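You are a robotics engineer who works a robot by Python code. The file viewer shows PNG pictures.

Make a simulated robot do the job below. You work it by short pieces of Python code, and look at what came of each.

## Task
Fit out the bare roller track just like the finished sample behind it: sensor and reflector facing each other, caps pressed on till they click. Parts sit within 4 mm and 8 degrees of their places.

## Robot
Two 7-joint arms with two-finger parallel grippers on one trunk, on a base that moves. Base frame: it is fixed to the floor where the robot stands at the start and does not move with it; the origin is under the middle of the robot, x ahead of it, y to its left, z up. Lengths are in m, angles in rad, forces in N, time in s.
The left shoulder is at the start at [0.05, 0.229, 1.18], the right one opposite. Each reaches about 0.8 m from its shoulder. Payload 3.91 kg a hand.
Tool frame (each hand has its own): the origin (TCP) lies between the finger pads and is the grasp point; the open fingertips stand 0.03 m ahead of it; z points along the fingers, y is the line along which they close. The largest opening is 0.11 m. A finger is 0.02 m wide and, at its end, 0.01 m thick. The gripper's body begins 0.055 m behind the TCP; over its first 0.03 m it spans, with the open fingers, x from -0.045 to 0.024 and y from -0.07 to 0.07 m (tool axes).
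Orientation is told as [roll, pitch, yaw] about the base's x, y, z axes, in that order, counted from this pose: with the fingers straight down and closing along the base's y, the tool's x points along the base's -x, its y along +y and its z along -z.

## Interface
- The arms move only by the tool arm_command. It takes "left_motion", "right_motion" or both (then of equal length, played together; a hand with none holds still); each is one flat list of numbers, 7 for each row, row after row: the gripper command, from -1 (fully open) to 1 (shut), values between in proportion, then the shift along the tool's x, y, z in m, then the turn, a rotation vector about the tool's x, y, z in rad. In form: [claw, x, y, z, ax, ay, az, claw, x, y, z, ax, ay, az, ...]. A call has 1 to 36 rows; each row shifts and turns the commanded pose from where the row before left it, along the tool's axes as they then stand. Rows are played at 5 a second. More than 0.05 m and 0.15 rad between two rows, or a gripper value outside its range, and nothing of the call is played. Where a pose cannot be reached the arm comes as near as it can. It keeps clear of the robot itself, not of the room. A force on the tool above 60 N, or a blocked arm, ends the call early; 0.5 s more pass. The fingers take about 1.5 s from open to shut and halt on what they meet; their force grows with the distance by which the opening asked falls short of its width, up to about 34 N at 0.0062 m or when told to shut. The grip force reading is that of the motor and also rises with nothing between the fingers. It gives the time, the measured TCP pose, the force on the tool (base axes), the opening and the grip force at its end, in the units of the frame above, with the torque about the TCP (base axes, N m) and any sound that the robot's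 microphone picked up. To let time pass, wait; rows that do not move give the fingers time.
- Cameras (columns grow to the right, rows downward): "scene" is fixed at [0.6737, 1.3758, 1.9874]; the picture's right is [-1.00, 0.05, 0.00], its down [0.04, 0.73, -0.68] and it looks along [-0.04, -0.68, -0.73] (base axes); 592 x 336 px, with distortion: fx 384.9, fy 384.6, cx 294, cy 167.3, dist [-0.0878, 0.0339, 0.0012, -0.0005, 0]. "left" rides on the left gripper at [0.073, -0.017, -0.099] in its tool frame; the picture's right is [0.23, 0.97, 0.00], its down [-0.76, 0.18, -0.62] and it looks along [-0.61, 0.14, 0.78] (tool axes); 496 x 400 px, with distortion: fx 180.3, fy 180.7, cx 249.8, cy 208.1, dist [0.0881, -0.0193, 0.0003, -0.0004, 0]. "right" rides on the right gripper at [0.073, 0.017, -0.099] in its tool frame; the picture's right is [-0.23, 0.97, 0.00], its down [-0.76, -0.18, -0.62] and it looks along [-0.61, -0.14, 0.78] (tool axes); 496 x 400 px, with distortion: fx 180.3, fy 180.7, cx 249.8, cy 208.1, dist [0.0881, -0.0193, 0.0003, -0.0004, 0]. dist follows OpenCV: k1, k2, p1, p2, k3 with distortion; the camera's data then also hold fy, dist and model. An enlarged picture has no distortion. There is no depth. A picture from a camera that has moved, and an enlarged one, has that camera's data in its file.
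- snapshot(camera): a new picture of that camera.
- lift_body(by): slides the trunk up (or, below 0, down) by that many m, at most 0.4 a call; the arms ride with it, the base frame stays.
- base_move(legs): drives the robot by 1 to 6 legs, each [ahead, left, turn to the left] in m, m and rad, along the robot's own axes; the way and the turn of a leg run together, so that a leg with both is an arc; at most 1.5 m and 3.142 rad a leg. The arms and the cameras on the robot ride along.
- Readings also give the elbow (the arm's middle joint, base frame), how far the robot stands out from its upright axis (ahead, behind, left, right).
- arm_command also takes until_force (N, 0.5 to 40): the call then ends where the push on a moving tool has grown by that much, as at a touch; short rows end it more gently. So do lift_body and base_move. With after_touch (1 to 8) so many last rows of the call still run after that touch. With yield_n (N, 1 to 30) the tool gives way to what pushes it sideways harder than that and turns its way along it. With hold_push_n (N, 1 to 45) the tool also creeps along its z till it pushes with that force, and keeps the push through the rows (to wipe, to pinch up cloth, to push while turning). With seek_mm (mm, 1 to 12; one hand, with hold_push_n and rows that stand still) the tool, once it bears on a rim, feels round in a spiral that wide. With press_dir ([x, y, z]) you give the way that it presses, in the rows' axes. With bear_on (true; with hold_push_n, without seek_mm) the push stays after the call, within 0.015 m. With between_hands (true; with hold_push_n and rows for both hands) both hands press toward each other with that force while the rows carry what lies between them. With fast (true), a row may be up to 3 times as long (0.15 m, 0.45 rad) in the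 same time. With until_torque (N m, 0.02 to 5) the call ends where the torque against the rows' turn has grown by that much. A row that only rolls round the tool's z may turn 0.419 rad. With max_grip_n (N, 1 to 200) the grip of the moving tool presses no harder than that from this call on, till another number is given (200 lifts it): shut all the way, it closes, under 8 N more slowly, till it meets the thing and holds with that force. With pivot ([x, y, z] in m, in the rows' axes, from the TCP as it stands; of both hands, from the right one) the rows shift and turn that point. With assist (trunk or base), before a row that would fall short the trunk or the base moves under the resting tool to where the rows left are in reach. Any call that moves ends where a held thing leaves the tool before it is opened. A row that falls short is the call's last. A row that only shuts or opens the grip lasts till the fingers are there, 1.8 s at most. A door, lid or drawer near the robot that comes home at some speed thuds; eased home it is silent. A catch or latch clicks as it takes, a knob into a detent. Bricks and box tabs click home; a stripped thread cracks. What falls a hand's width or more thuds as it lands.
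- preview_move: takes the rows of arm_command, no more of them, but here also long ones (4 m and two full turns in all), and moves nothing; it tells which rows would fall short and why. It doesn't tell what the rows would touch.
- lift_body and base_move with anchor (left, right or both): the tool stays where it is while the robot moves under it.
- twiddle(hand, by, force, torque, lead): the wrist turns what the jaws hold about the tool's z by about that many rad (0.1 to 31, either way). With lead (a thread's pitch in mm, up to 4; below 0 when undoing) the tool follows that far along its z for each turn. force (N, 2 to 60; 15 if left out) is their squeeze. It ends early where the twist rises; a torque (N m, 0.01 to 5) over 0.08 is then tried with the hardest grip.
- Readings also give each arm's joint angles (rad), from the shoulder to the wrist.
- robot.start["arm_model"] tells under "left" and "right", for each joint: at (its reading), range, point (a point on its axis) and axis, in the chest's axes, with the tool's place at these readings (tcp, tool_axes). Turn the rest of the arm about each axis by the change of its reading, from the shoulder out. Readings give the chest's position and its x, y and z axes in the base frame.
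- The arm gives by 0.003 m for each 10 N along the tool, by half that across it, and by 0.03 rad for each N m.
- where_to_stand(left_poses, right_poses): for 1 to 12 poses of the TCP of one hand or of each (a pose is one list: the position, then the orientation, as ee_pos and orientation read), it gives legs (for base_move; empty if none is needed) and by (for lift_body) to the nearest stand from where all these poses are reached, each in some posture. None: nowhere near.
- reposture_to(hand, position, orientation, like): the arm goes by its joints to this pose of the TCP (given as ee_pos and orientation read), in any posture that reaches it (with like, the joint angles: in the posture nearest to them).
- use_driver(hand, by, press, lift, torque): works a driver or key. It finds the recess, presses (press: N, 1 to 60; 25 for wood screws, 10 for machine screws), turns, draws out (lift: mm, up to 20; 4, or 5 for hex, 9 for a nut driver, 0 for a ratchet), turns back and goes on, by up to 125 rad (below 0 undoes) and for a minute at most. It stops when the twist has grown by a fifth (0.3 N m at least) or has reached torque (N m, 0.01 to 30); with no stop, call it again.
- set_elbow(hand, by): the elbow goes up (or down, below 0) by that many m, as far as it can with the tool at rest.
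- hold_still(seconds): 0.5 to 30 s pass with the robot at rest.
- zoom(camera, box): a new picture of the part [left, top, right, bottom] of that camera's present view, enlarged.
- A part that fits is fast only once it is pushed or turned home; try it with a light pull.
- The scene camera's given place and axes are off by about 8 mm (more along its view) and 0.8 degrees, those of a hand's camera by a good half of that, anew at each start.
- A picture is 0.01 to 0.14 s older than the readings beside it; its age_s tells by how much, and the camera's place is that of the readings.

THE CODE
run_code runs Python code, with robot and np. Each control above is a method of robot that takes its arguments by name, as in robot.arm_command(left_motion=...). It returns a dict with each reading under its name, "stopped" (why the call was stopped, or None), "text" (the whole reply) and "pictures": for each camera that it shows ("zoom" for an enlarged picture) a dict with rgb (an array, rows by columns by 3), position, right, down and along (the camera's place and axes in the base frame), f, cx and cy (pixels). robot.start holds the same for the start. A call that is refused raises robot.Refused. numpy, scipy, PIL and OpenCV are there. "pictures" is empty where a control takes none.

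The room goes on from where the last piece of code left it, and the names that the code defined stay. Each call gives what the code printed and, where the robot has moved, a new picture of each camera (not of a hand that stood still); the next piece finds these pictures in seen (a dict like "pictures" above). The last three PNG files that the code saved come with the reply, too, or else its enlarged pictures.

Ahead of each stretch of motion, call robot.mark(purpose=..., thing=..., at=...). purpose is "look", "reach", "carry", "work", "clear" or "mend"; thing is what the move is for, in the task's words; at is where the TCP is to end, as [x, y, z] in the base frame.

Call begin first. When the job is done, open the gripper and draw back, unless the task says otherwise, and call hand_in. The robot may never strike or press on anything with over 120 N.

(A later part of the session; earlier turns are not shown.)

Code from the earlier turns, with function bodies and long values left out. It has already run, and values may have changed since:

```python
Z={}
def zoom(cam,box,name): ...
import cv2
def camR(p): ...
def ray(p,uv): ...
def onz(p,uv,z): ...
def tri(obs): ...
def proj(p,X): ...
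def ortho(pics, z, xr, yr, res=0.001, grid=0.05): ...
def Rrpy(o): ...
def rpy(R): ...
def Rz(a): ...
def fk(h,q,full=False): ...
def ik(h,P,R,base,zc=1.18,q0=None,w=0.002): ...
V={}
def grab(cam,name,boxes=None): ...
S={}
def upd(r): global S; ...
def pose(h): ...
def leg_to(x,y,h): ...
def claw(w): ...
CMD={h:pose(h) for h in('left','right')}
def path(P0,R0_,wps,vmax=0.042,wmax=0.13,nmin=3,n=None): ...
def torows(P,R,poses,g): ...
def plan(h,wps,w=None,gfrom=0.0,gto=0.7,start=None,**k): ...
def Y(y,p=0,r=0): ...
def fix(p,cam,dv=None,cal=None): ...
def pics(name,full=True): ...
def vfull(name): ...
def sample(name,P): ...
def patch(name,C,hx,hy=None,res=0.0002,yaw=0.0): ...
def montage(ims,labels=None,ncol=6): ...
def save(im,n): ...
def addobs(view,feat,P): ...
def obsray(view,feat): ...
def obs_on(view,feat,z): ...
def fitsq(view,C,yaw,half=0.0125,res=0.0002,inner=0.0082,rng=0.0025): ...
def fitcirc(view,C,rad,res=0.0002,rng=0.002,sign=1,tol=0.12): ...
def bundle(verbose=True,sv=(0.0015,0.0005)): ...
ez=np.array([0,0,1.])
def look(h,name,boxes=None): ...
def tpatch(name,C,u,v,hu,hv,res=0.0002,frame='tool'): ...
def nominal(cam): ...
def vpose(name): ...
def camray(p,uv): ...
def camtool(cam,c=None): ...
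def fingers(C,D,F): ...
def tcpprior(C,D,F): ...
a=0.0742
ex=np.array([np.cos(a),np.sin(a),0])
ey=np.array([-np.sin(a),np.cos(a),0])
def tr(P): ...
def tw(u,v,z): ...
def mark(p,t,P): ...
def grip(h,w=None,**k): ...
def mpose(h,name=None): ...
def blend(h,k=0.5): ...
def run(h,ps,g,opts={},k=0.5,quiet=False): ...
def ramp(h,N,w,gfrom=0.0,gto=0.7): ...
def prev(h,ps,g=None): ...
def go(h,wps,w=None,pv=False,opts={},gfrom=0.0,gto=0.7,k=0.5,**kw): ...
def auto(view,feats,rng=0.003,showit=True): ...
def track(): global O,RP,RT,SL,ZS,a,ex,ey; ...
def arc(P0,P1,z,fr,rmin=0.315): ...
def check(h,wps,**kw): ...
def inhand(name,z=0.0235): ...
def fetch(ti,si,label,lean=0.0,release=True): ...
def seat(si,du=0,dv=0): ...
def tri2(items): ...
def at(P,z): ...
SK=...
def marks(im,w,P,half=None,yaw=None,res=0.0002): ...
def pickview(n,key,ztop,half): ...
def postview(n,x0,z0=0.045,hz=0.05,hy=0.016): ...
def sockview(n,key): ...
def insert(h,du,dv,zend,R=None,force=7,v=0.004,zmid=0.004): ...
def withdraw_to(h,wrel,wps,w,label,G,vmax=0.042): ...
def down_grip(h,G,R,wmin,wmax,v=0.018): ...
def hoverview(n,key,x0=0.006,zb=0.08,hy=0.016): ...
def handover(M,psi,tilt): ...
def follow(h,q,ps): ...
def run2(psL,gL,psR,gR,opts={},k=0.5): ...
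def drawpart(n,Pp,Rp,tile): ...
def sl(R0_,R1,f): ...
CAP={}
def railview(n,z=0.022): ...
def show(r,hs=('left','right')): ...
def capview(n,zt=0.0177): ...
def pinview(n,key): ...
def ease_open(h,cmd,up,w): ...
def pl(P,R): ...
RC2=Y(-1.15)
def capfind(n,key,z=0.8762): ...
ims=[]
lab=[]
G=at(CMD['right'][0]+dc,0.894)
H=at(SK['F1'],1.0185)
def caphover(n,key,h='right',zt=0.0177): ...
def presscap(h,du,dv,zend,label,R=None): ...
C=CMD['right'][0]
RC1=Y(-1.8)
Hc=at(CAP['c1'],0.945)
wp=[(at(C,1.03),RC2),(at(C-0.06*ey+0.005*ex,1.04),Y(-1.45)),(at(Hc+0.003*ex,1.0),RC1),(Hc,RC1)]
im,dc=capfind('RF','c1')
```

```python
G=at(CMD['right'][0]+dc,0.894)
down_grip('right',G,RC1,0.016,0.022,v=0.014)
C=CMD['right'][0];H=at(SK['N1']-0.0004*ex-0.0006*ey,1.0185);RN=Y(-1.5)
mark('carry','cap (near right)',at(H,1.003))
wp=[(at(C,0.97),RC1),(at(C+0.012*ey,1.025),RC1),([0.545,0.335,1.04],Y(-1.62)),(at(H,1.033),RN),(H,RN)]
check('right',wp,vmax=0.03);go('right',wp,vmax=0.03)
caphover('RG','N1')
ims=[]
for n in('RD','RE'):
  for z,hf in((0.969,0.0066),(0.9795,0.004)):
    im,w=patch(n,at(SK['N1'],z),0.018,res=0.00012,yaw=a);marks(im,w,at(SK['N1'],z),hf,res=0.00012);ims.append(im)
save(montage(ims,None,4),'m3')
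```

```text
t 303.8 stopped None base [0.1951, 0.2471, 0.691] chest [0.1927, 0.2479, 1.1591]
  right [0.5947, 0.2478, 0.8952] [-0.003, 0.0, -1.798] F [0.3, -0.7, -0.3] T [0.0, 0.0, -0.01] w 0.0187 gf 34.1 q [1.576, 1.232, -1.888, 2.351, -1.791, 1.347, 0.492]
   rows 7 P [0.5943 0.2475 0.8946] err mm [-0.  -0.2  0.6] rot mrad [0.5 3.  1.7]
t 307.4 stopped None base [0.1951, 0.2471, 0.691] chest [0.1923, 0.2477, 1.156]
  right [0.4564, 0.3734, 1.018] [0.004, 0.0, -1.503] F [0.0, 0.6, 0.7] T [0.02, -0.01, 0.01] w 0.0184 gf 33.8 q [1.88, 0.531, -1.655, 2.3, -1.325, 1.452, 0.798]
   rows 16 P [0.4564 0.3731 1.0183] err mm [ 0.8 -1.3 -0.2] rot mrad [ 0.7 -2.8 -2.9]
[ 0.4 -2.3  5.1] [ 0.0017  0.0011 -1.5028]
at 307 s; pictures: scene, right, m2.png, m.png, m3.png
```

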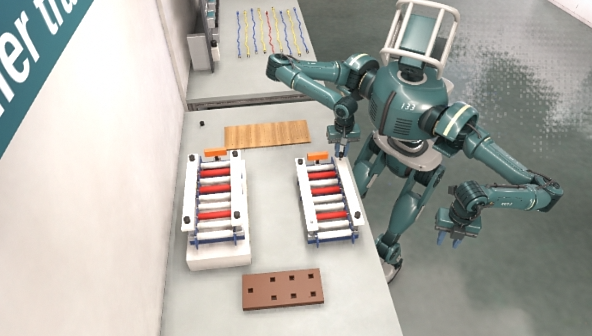

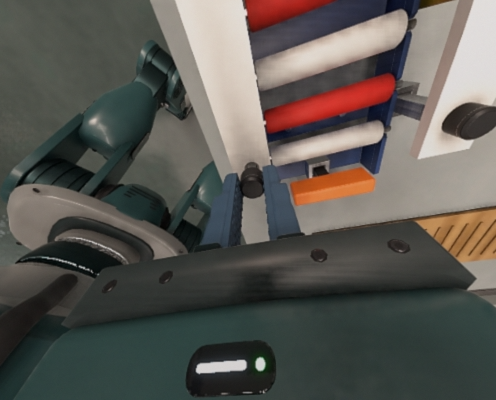

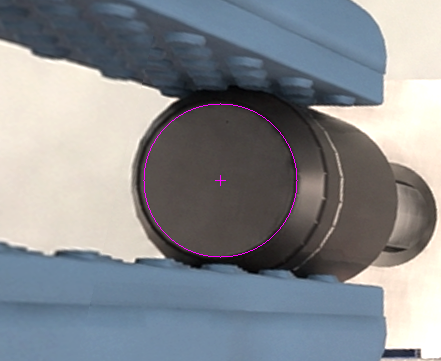

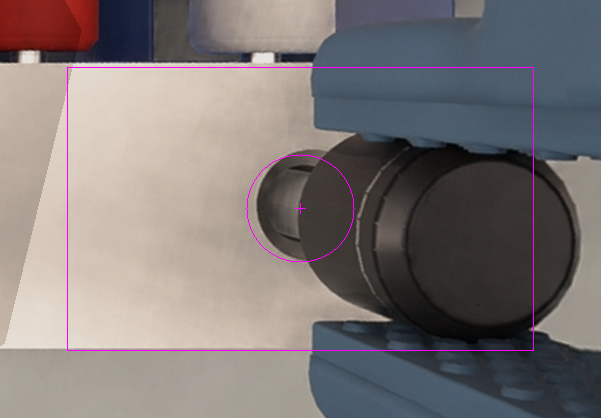

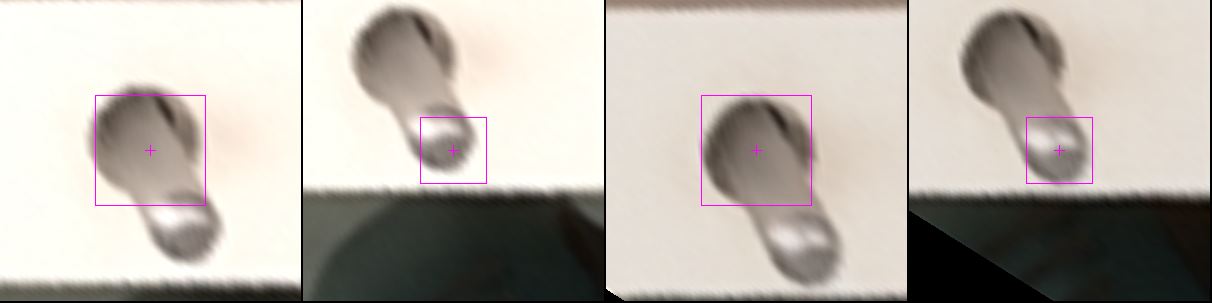

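```python
r=presscap('right',0.0005,-0.0017,0.9928,'cap (near right)',RN)
look('right','RH',[[205,120,288,200],[170,130,310,240]]);save(pinview('RH','N1'),'m')
```

```text
t 310.4 stopped None base [0.1951, 0.2471, 0.691] chest [0.1912, 0.2487, 1.1565]
  right [0.4566, 0.3757, 1.0026] [0.005, 0.01, -1.502] F [-0.2, 0.1, 25.7] T [0.0, 0.03, -0.01] w 0.0189 gf 33.6 q [1.847, 0.52, -1.684, 2.302, -1.386, 1.429, 0.81]
   >> heard: snap
   rows 13 P [0.4569 0.3762 1.0024] err mm [1.5 0.8 9.6] rot mrad [ 9.6 -4.9 -2.1]
at 310 s; pictures: scene, right, m.png
```

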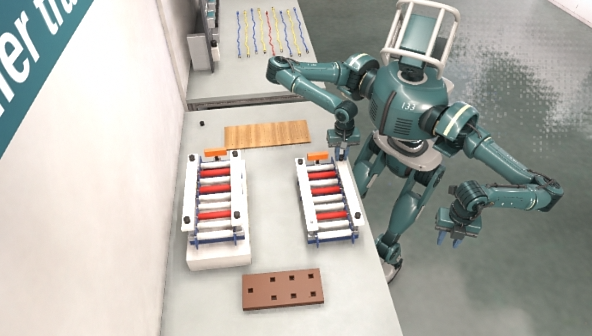

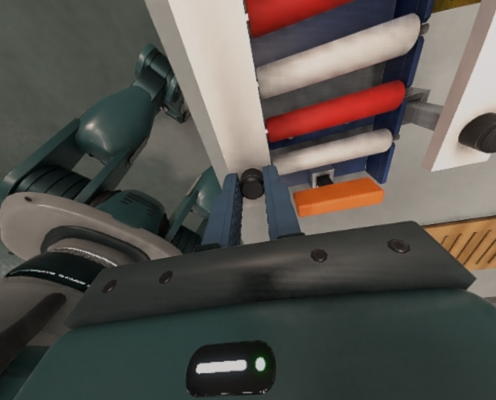

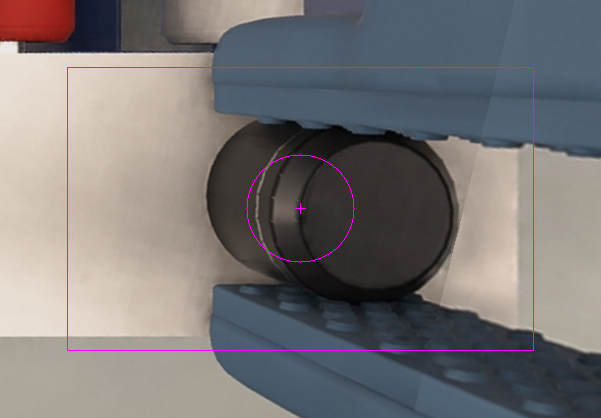

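```python
mark('clear','cap (near right)',at(SK['N1'],1.04))
ease_open('right',CMD['right'],0.0095,0.034)
th=0.42;y4=-0.145;R4=Y(y4-np.pi,th);f4=np.array([np.cos(y4),np.sin(y4),0]);print(R4[:,2])
G4=at(CAP['c4']-0.0085*f4,0.894);Hc=G4-0.045*R4[:,2]
C=CMD['right'][0]
mark('reach','cap (far left)',G4)
wp=[(at(C,1.03),RN),([0.53,0.345,1.05],Y(-1.7,0.03)),([0.72,0.20,1.04],Y(-2.45,0.2)),([0.93,0.05,1.0],Y(-3.1,0.38)),(Hc+0.015*ez-0.012*f4,R4),(Hc,R4)]
check('right',wp);go('right',wp)
look('right','RI',[[205,105,288,172]])
def capfind(n,key,z=0.8762,rng=0.003):
    P,rad=fitcirc(n,at(CAP[key],z),0.0077,rng=rng,sign=0,tol=0.03,res=0.00015)
    im,w=patch(n,at(CAP[key],z),0.018,res=0.0001);im=cv2.convertScaleAbs(im,alpha=1.6);X=P-w(0,0);cv2.circle(im,(int(round(-X[1]/0.0001)),int(round(-X[0]/0.0001))),int(rad/0.0001),(255,0,255),1)
    Ph,R=vpose(n);print('cap',P,rad,'minus hand',P-Ph,'CMD',CMD['right'][0]);return im,P-Ph
im,dc=capfind('RI','c4',rng=0.005);save(im,'m')
```

```text
t 311.1 stopped None base [0.1951, 0.2471, 0.691] chest [0.1926, 0.2497, 1.1555]
  right [0.4565, 0.3771, 1.0023] [0.006, 0.006, -1.502] F [1.2, 0.1, 2.7] T [0.09, 0.0, 0.02] w 0.0185 gf 33.8 q [1.848, 0.522, -1.682, 2.306, -1.379, 1.433, 0.812]
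   rows 3 P [0.456  0.3759 1.0024] err mm [0.6 0.5 0.1] rot mrad [ 6.3 -4.9 -1.9]
t 311.7 stopped None base [0.1951, 0.2471, 0.691] chest [0.1925, 0.2496, 1.1559]
  right [0.4554, 0.3741, 1.0022] [-0.003, 0.005, -1.503] F [-0.6, 0.3, 0.5] T [-0.01, 0.04, -0.02] w 0.0334 gf 0.0 q [1.843, 0.529, -1.681, 2.307, -1.377, 1.429, 0.806]
[ 0.4035 -0.0589 -0.9131]
t 316.4 stopped None base [0.195, 0.2471, 0.691] chest [0.1931, 0.2482, 1.1592]
  right [1.0055, 0.0136, 0.9367] [0.002, 0.421, 2.999] F [0.3, 0.2, 0.1] T [-0.01, -0.01, -0.02] w 0.0334 gf 0.2 q [1.625, 1.297, -1.845, 0.963, -1.66, 1.031, 0.571]
   rows 22 P [1.006  0.0131 0.9364] err mm [1.4 1.2 1.3] rot mrad [-2.5 -1.8  1.6]
cap [1.0302 0.0081 0.8762] 0.007616239819528912 minus hand [ 0.0237 -0.0044 -0.0599] CMD [1.0052 0.0124 0.9357]
at 316 s; pictures: scene, right, m.png
```

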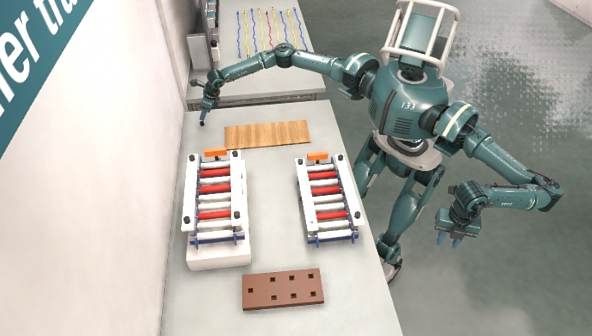

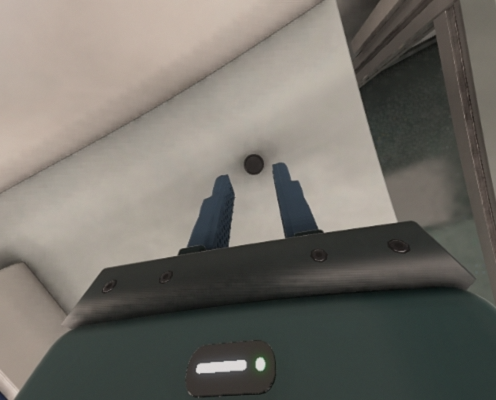

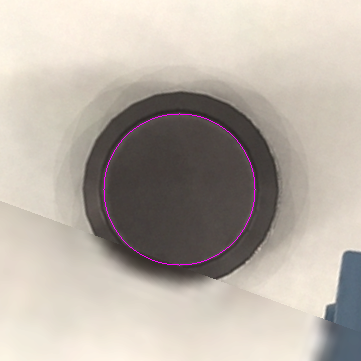

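```python
G=at(CMD['right'][0]+dc-0.0085*f4,0.8938)
down_grip('right',G,R4,0.016,0.022,v=0.012)
look('right','RJ',[[205,120,288,200]])
P,R=vpose('RJ');Pc,rad=fitcirc('RJ',at(P+0.0085*f4,0.8762),0.0077,rng=0.003,sign=0,tol=0.03,res=0.00015)
Pg,Rg=mpose('right');capT=R.T@(Pc-P);capAx=Rg.T@ez;print(Pc-P,rad,capT,capAx)
y5=1.21;R5=Y(y5-np.pi,th);f5=np.array([np.cos(y5),np.sin(y5),0])
H=at(SK['F3']-0.0003*ey,0.9795+0.005+0.0162)-R5@capT;C=CMD['right'][0]
mark('carry','cap (far left)',H-0.0155*ez)
wp=[(C+0.04*ez-0.008*f4,R4),([0.93,0.06,1.01],Y(-3.15,th)),([0.76,0.23,1.06],Y(-2.7,th)),([0.63,0.47,1.065],Y(-2.15,th)),(H+0.015*ez-0.004*f5,R5),(H,R5)]
check('right',wp,vmax=0.038);go('right',wp,vmax=0.038)
look('right','RK',[[205,120,288,200],[190,70,300,160],[170,130,310,240]])
P,R=vpose('RK');ct=P+R@capT;print('cap top minus pin',np.round((tr(ct)-tr(at(SK['F3'],0.9795)))*1000,1),'axis',R@capAx)
save(pinview('RK','F3'),'m')
im,w=patch('RK',ct,0.018,res=0.0001,yaw=a);im=cv2.convertScaleAbs(im,alpha=1.6);cv2.circle(im,(180,180),76,(255,0,255),1);save(im,'m2')
zoom('scene',[270,180,368,236],'s_p2')
```

```text
t 318.4 stopped None base [0.1951, 0.2471, 0.691] chest [0.1931, 0.2482, 1.1592]
  right [1.0196, 0.0106, 0.8955] [0.0, 0.423, 3.0] F [0.1, -0.1, -0.4] T [0.03, 0.03, 0.0] w 0.019 gf 33.4 q [1.484, 1.199, -1.834, 0.778, -1.541, 0.922, 0.48]
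   rows 7 P [1.0201 0.01   0.8953] err mm [-0.4  0.8  1.5] rot mrad [-1.6 -3.9  1.9]
[ 0.0084 -0.0014 -0.0188] 0.007824160782410597 [-0.      0.0001  0.0206] [ 0.4115  0.0011 -0.9114]
t 324.2 stopped None base [0.1951, 0.2471, 0.691] chest [0.1931, 0.2482, 1.159]
  right [0.5833, 0.644, 1.0198] [0.002, 0.424, -1.927] F [0.0, -0.3, -0.2] T [-0.05, 0.01, 0.02] w 0.0186 gf 34.3 q [1.728, 0.147, -1.684, 1.351, -1.679, 1.194, 0.733]
   rows 27 P [0.5828 0.6441 1.0202] err mm [0.1 0.8 0.7] rot mrad [ 3.7 -2.4  2.9]
cap top minus pin [-0.3  0.7 22.3] axis [ 0.0008 -0.0009  1.    ]
s_p2 (335, 592, 3) {'position': array([0.6737, 1.3758, 1.9874]), 'right': array([-0.9987,  0.0518,  0.    ]), 'down': array([ 0.0379,  0.7309, -0.6814]), 'along': array([-0.0353, -0.6805, -0.7319]), 'f': 2284.0, 'cx': 146.5, 'cy': -75.4, 'age_s': 0.031}
at 324 s; pictures: scene, right, m.png, m2.png, s_p2.png
```

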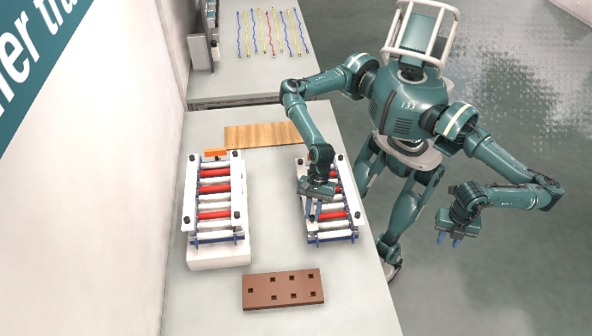

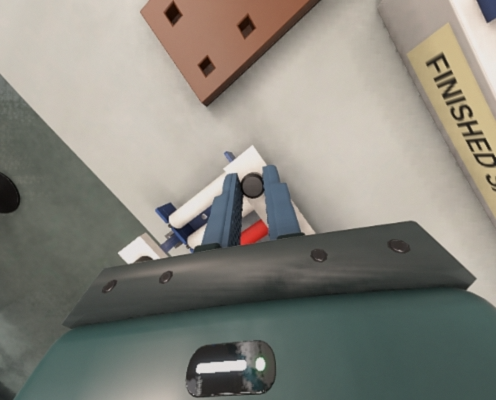

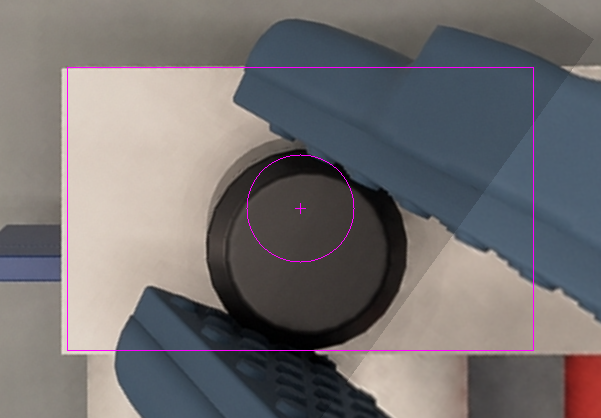

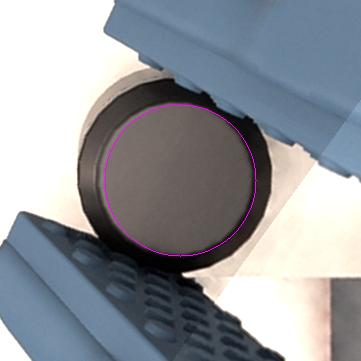

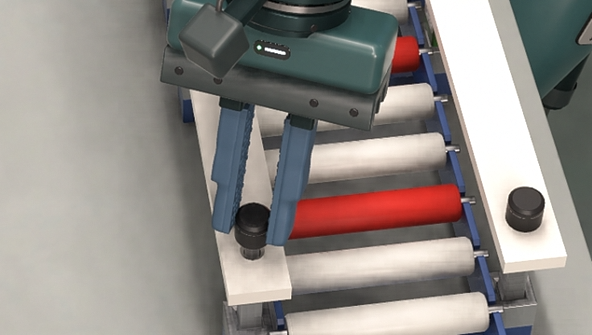

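```python
C,Rc=CMD['right'];t=C+0.0003*ex+0.0004*ey;print(C)
mark('work','cap (far left), pressed on till it clicks',at(t,1.003))
ps=path(C,Rc,[(at(t,C[2]-0.003),R5),(at(t,1.0035),R5),(at(t+0.001*f5,0.9935),R5)],vmax=0.0025)
r=run('right',ps,1.0,{'until_force':30},k=0.0)
look('right','RL',[[205,120,288,200],[170,130,310,240]]);save(pinview('RL','F3'),'m')
zoom('scene',[270,180,368,236],'s_p2')
```

```text
[0.5827 0.6437 1.0199]
t 327.0 stopped None base [0.1951, 0.2471, 0.691] chest [0.1921, 0.2467, 1.1588]
  right [0.5823, 0.6465, 1.0059] [-0.003, 0.433, -1.932] F [0.3, -1.6, 18.7] T [0.05, -0.08, 0.01] w 0.0186 gf 34.1 q [1.7, 0.145, -1.696, 1.347, -1.705, 1.164, 0.742]
   >> heard: snap
   rows 13 P [0.5831 0.6456 1.0054] err mm [-0.2  0.5 11.9] rot mrad [13.4 -1.8  0.7]
s_p2 (335, 592, 3) {'position': array([0.6737, 1.3758, 1.9874]), 'right': array([-0.9987,  0.0518,  0.    ]), 'down': array([ 0.0379,  0.7309, -0.6814]), 'along': array([-0.0353, -0.6805, -0.7319]), 'f': 2284.0, 'cx': 146.5, 'cy': -75.4, 'age_s': 0.035}
at 327 s; pictures: scene, right, m.png, s_p2.png
```

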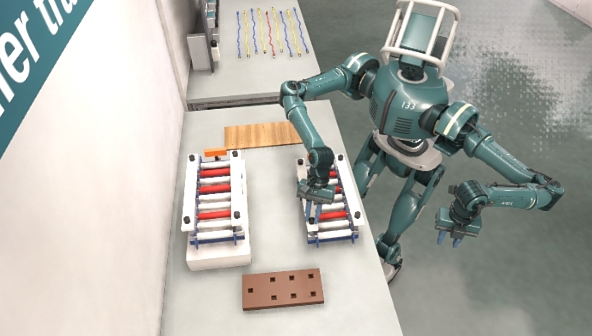

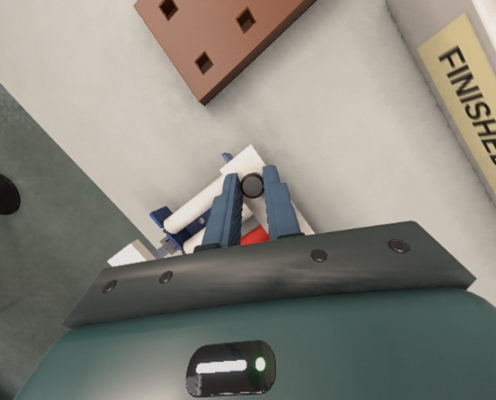

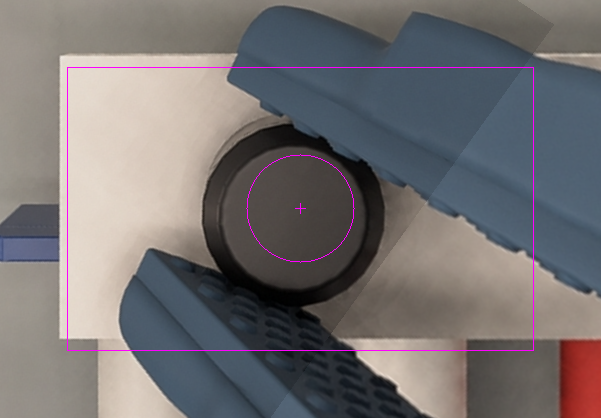

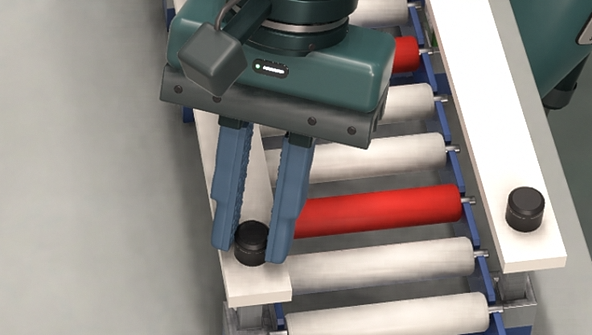

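```python
V['S6']={'cam':'scene','full':robot.snapshot(camera='scene')['pictures']['scene'],'tiles':[Z['s_p2']]}
ims=[]
for key in('F3','N3'):
    im,w=patch('S6',at(SK[key],0.969),0.022,0.036,res=0.00012,yaw=a);marks(im,w,at(SK[key],0.969),(0.017,0.0272),res=0.00012);ims.append(cv2.convertScaleAbs(im,alpha=1.25))
V['S7']={'cam':'scene','full':V['S6']['full'],'tiles':[Z['s_p3']]}
im,w=patch('S7',[0.816,0.6685,1.04],0.022,0.036,res=0.00012,yaw=a);ims.append(cv2.convertScaleAbs(im,alpha=1.25))
save(montage(ims,['F3','N3','sample'],2),'m')
```

```text
at 327 s; pictures: m.png
```

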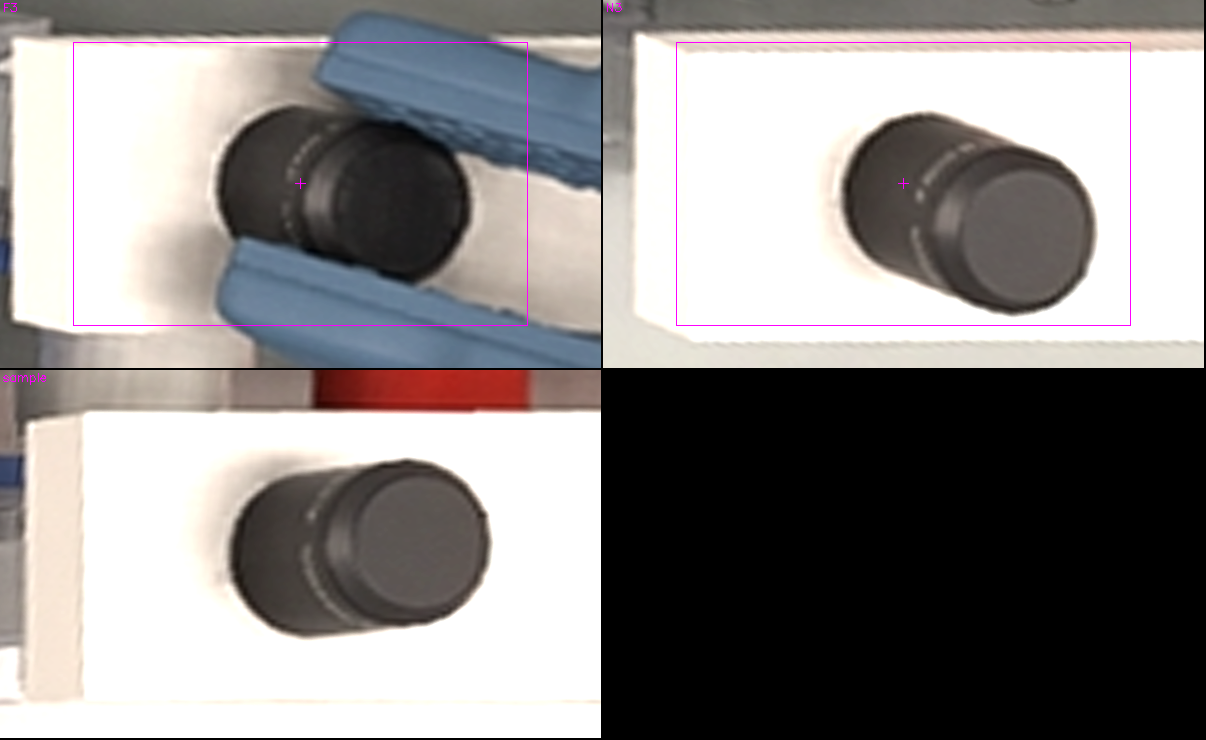

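```python
mark('clear','cap (far left)',[0.67,0.42,1.17])
C,Rc=CMD['right']
run('right',[(C+0.005*ez-0.0005*f5,Rc),(C+0.0108*ez-0.001*f5,Rc),(C+0.0108*ez-0.001*f5,Rc)],1.0,k=0.0)
if S['right_contact_force'][2]>8: raise RuntimeError('still pressing')
grip('right',0.034);blend('right',0.7)
C,Rc=CMD['right']
wp=[(C+0.03*ez-0.006*f5,R5),([0.61,0.56,1.11],Y(-2.25,0.25)),([0.67,0.42,1.17],Y(-2.9,0.0))]
check('right',wp);go('right',wp,w=0.10,gfrom=0.3,gto=1.0)
look('right','RM')
ts=[robot.zoom(camera='scene',box=b)['pictures']['zoom'] for b in([275,140,373,196],[275,170,373,226],[280,200,378,256])]
V['SF']={'cam':'scene','full':robot.snapshot(camera='scene')['pictures']['scene'],'tiles':ts}
zoom('scene',[165,135,385,260],'final')
im,w=patch('SF',tw(0,-0.02,0.95),0.12,0.25,res=0.0004,yaw=a)
im2,w2=patch('S',[0.90,0.52,0.95+0.071],0.12,0.25,res=0.0004,yaw=a)
save(np.vstack([im2,im]),'m')
```

```text
t 327.7 stopped None base [0.1951, 0.2471, 0.691] chest [0.1938, 0.247, 1.1597]
  right [0.5825, 0.6461, 1.0061] [-0.005, 0.421, -1.933] F [-0.2, 1.2, 2.0] T [0.12, -0.03, -0.01] w 0.0186 gf 33.8 q [1.703, 0.145, -1.693, 1.347, -1.695, 1.175, 0.737]
   rows 3 P [0.583  0.6456 1.0065] err mm [0.  1.4 2.2] rot mrad [2.9 3.2 1.5]
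t 328.5 stopped None base [0.1951, 0.2471, 0.691] chest [0.1939, 0.247, 1.16]
  right [0.5835, 0.6447, 1.0051] [-0.005, 0.421, -1.933] F [0.4, -0.5, -0.7] T [0.02, 0.0, 0.02] w 0.0334 gf 0.2 q [1.702, 0.145, -1.695, 1.347, -1.696, 1.173, 0.738]
t 331.3 stopped None base [0.1951, 0.2471, 0.691] chest [0.1934, 0.2467, 1.1573]
  right [0.6698, 0.4195, 1.1708] [0.004, 0.002, -2.897] F [0.3, 0.1, 0.8] T [-0.01, 0.02, 0.05] w 0.0999 gf 0.1 q [2.042, 0.607, -1.611, 1.485, -1.201, 1.831, 1.367]
   rows 12 P [0.6698 0.4196 1.1709] err mm [-0.2 -0.4  0.9] rot mrad [-3.2 -2.4  2.5]
final (335, 592, 3) {'position': array([0.6737, 1.3758, 1.9874]), 'right': array([-0.9987,  0.0518,  0.    ]), 'down': array([ 0.0379,  0.7309, -0.6814]), 'along': array([-0.0353, -0.6805, -0.7319]), 'f': 1016.7, 'cx': 347.2, 'cy': 86.4, 'age_s': 0.024}
at 331 s; pictures: scene, right, final.png, m.png
```

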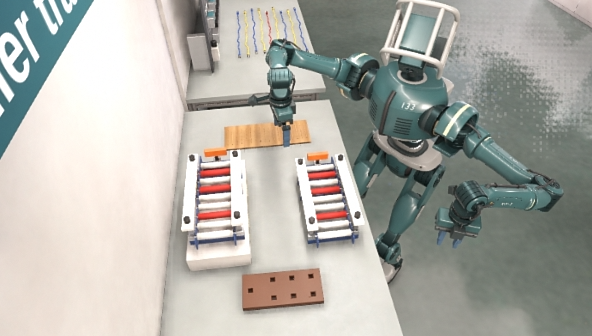

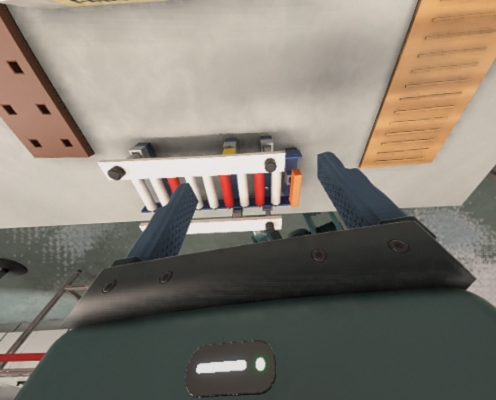

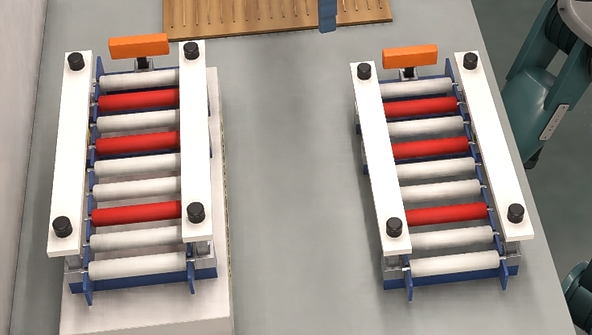

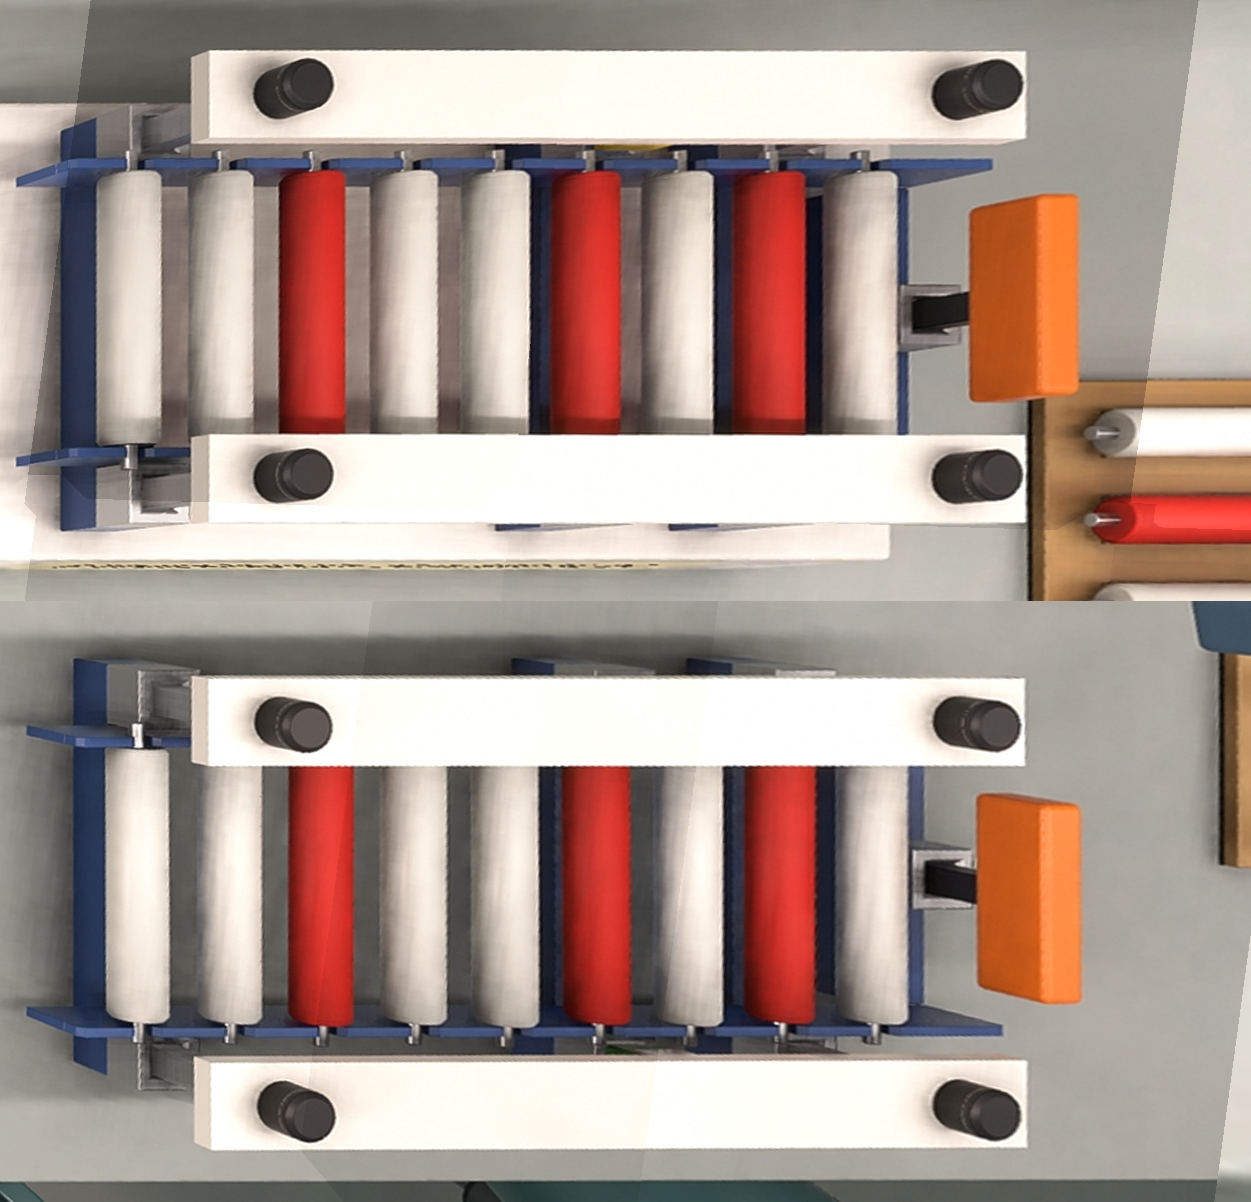

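```python
V['RM']['tiles']+=[robot.zoom(camera='right',box=b)['pictures']['zoom'] for b in([95,130,178,197],[215,125,298,192],[225,175,308,242])]
ims=[];lab=[]
for n,keys in(('SF',('N1','N3','F1','F3')),('RM',('F1','F3'))):
    for key in keys:
        P,rad=fitcirc(n,at(SK[key],0.9852),0.0077,rng=0.004,sign=0,tol=0.03,res=0.00015)
        print(n,key,'cap off (u,v) mm',np.round((tr(P)-tr(at(SK[key],0.9852)))[:2]*1000,1))
        im,w=patch(n,at(SK[key],0.9852),0.016,res=0.00016,yaw=a);im=cv2.convertScaleAbs(im,alpha=1.4);cv2.circle(im,(100,100),48,(255,0,255),1);ims.append(im);lab.append(n+key)
save(montage(ims,lab,6),'m')
ims=[]
for n in('SF','RM'):
    im,w=patch(n,at(SK['E'],0.9545),0.05,0.025,res=0.0002,yaw=a);marks(im,w,at(SK['E'],0.9545),(0.04,0.008),res=0.0002);ims.append(im)
for n,P,h_ in(('RM',tw(0.083,-0.057,0.9295),(0.02,0.012)),('RM',tw(-0.067,-0.057,0.9295),(0.02,0.012))):
    im,wl=tpatch(n,P,-ey,-ez,0.025,0.05,res=0.0002,frame='world');cv2.rectangle(im,(125-60,150),(125+60,350),(255,0,255),1);ims.append(cv2.convertScaleAbs(im,alpha=1.3))
save(montage(ims,['stop S','stop R','sensor back','reflector face'],4),'m2')
```

```text
SF N1 cap off (u,v) mm [-1.  -2.9]
SF N3 cap off (u,v) mm [-2.  -3.7]
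SF F1 cap off (u,v) mm [-0.4 -3. ]
SF F3 cap off (u,v) mm [-1.1 -2.7]
RM F1 cap off (u,v) mm [-0.3 -0.5]
RM F3 cap off (u,v) mm [-0.3  1.4]
at 331 s; pictures: m.png, m2.png
```

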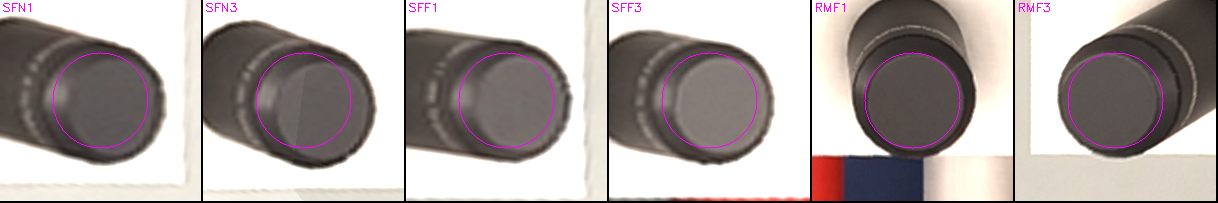

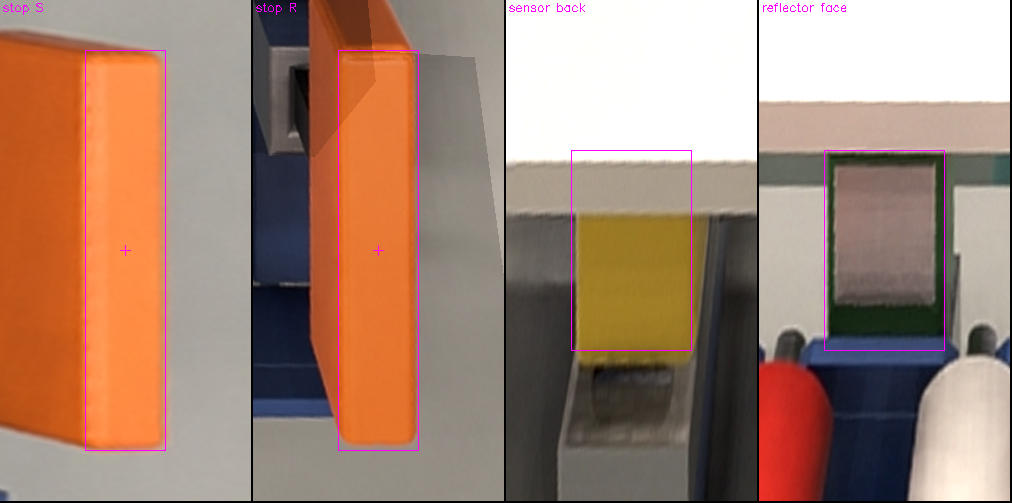

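Request:
hand_in()

```text
Handed in.
```

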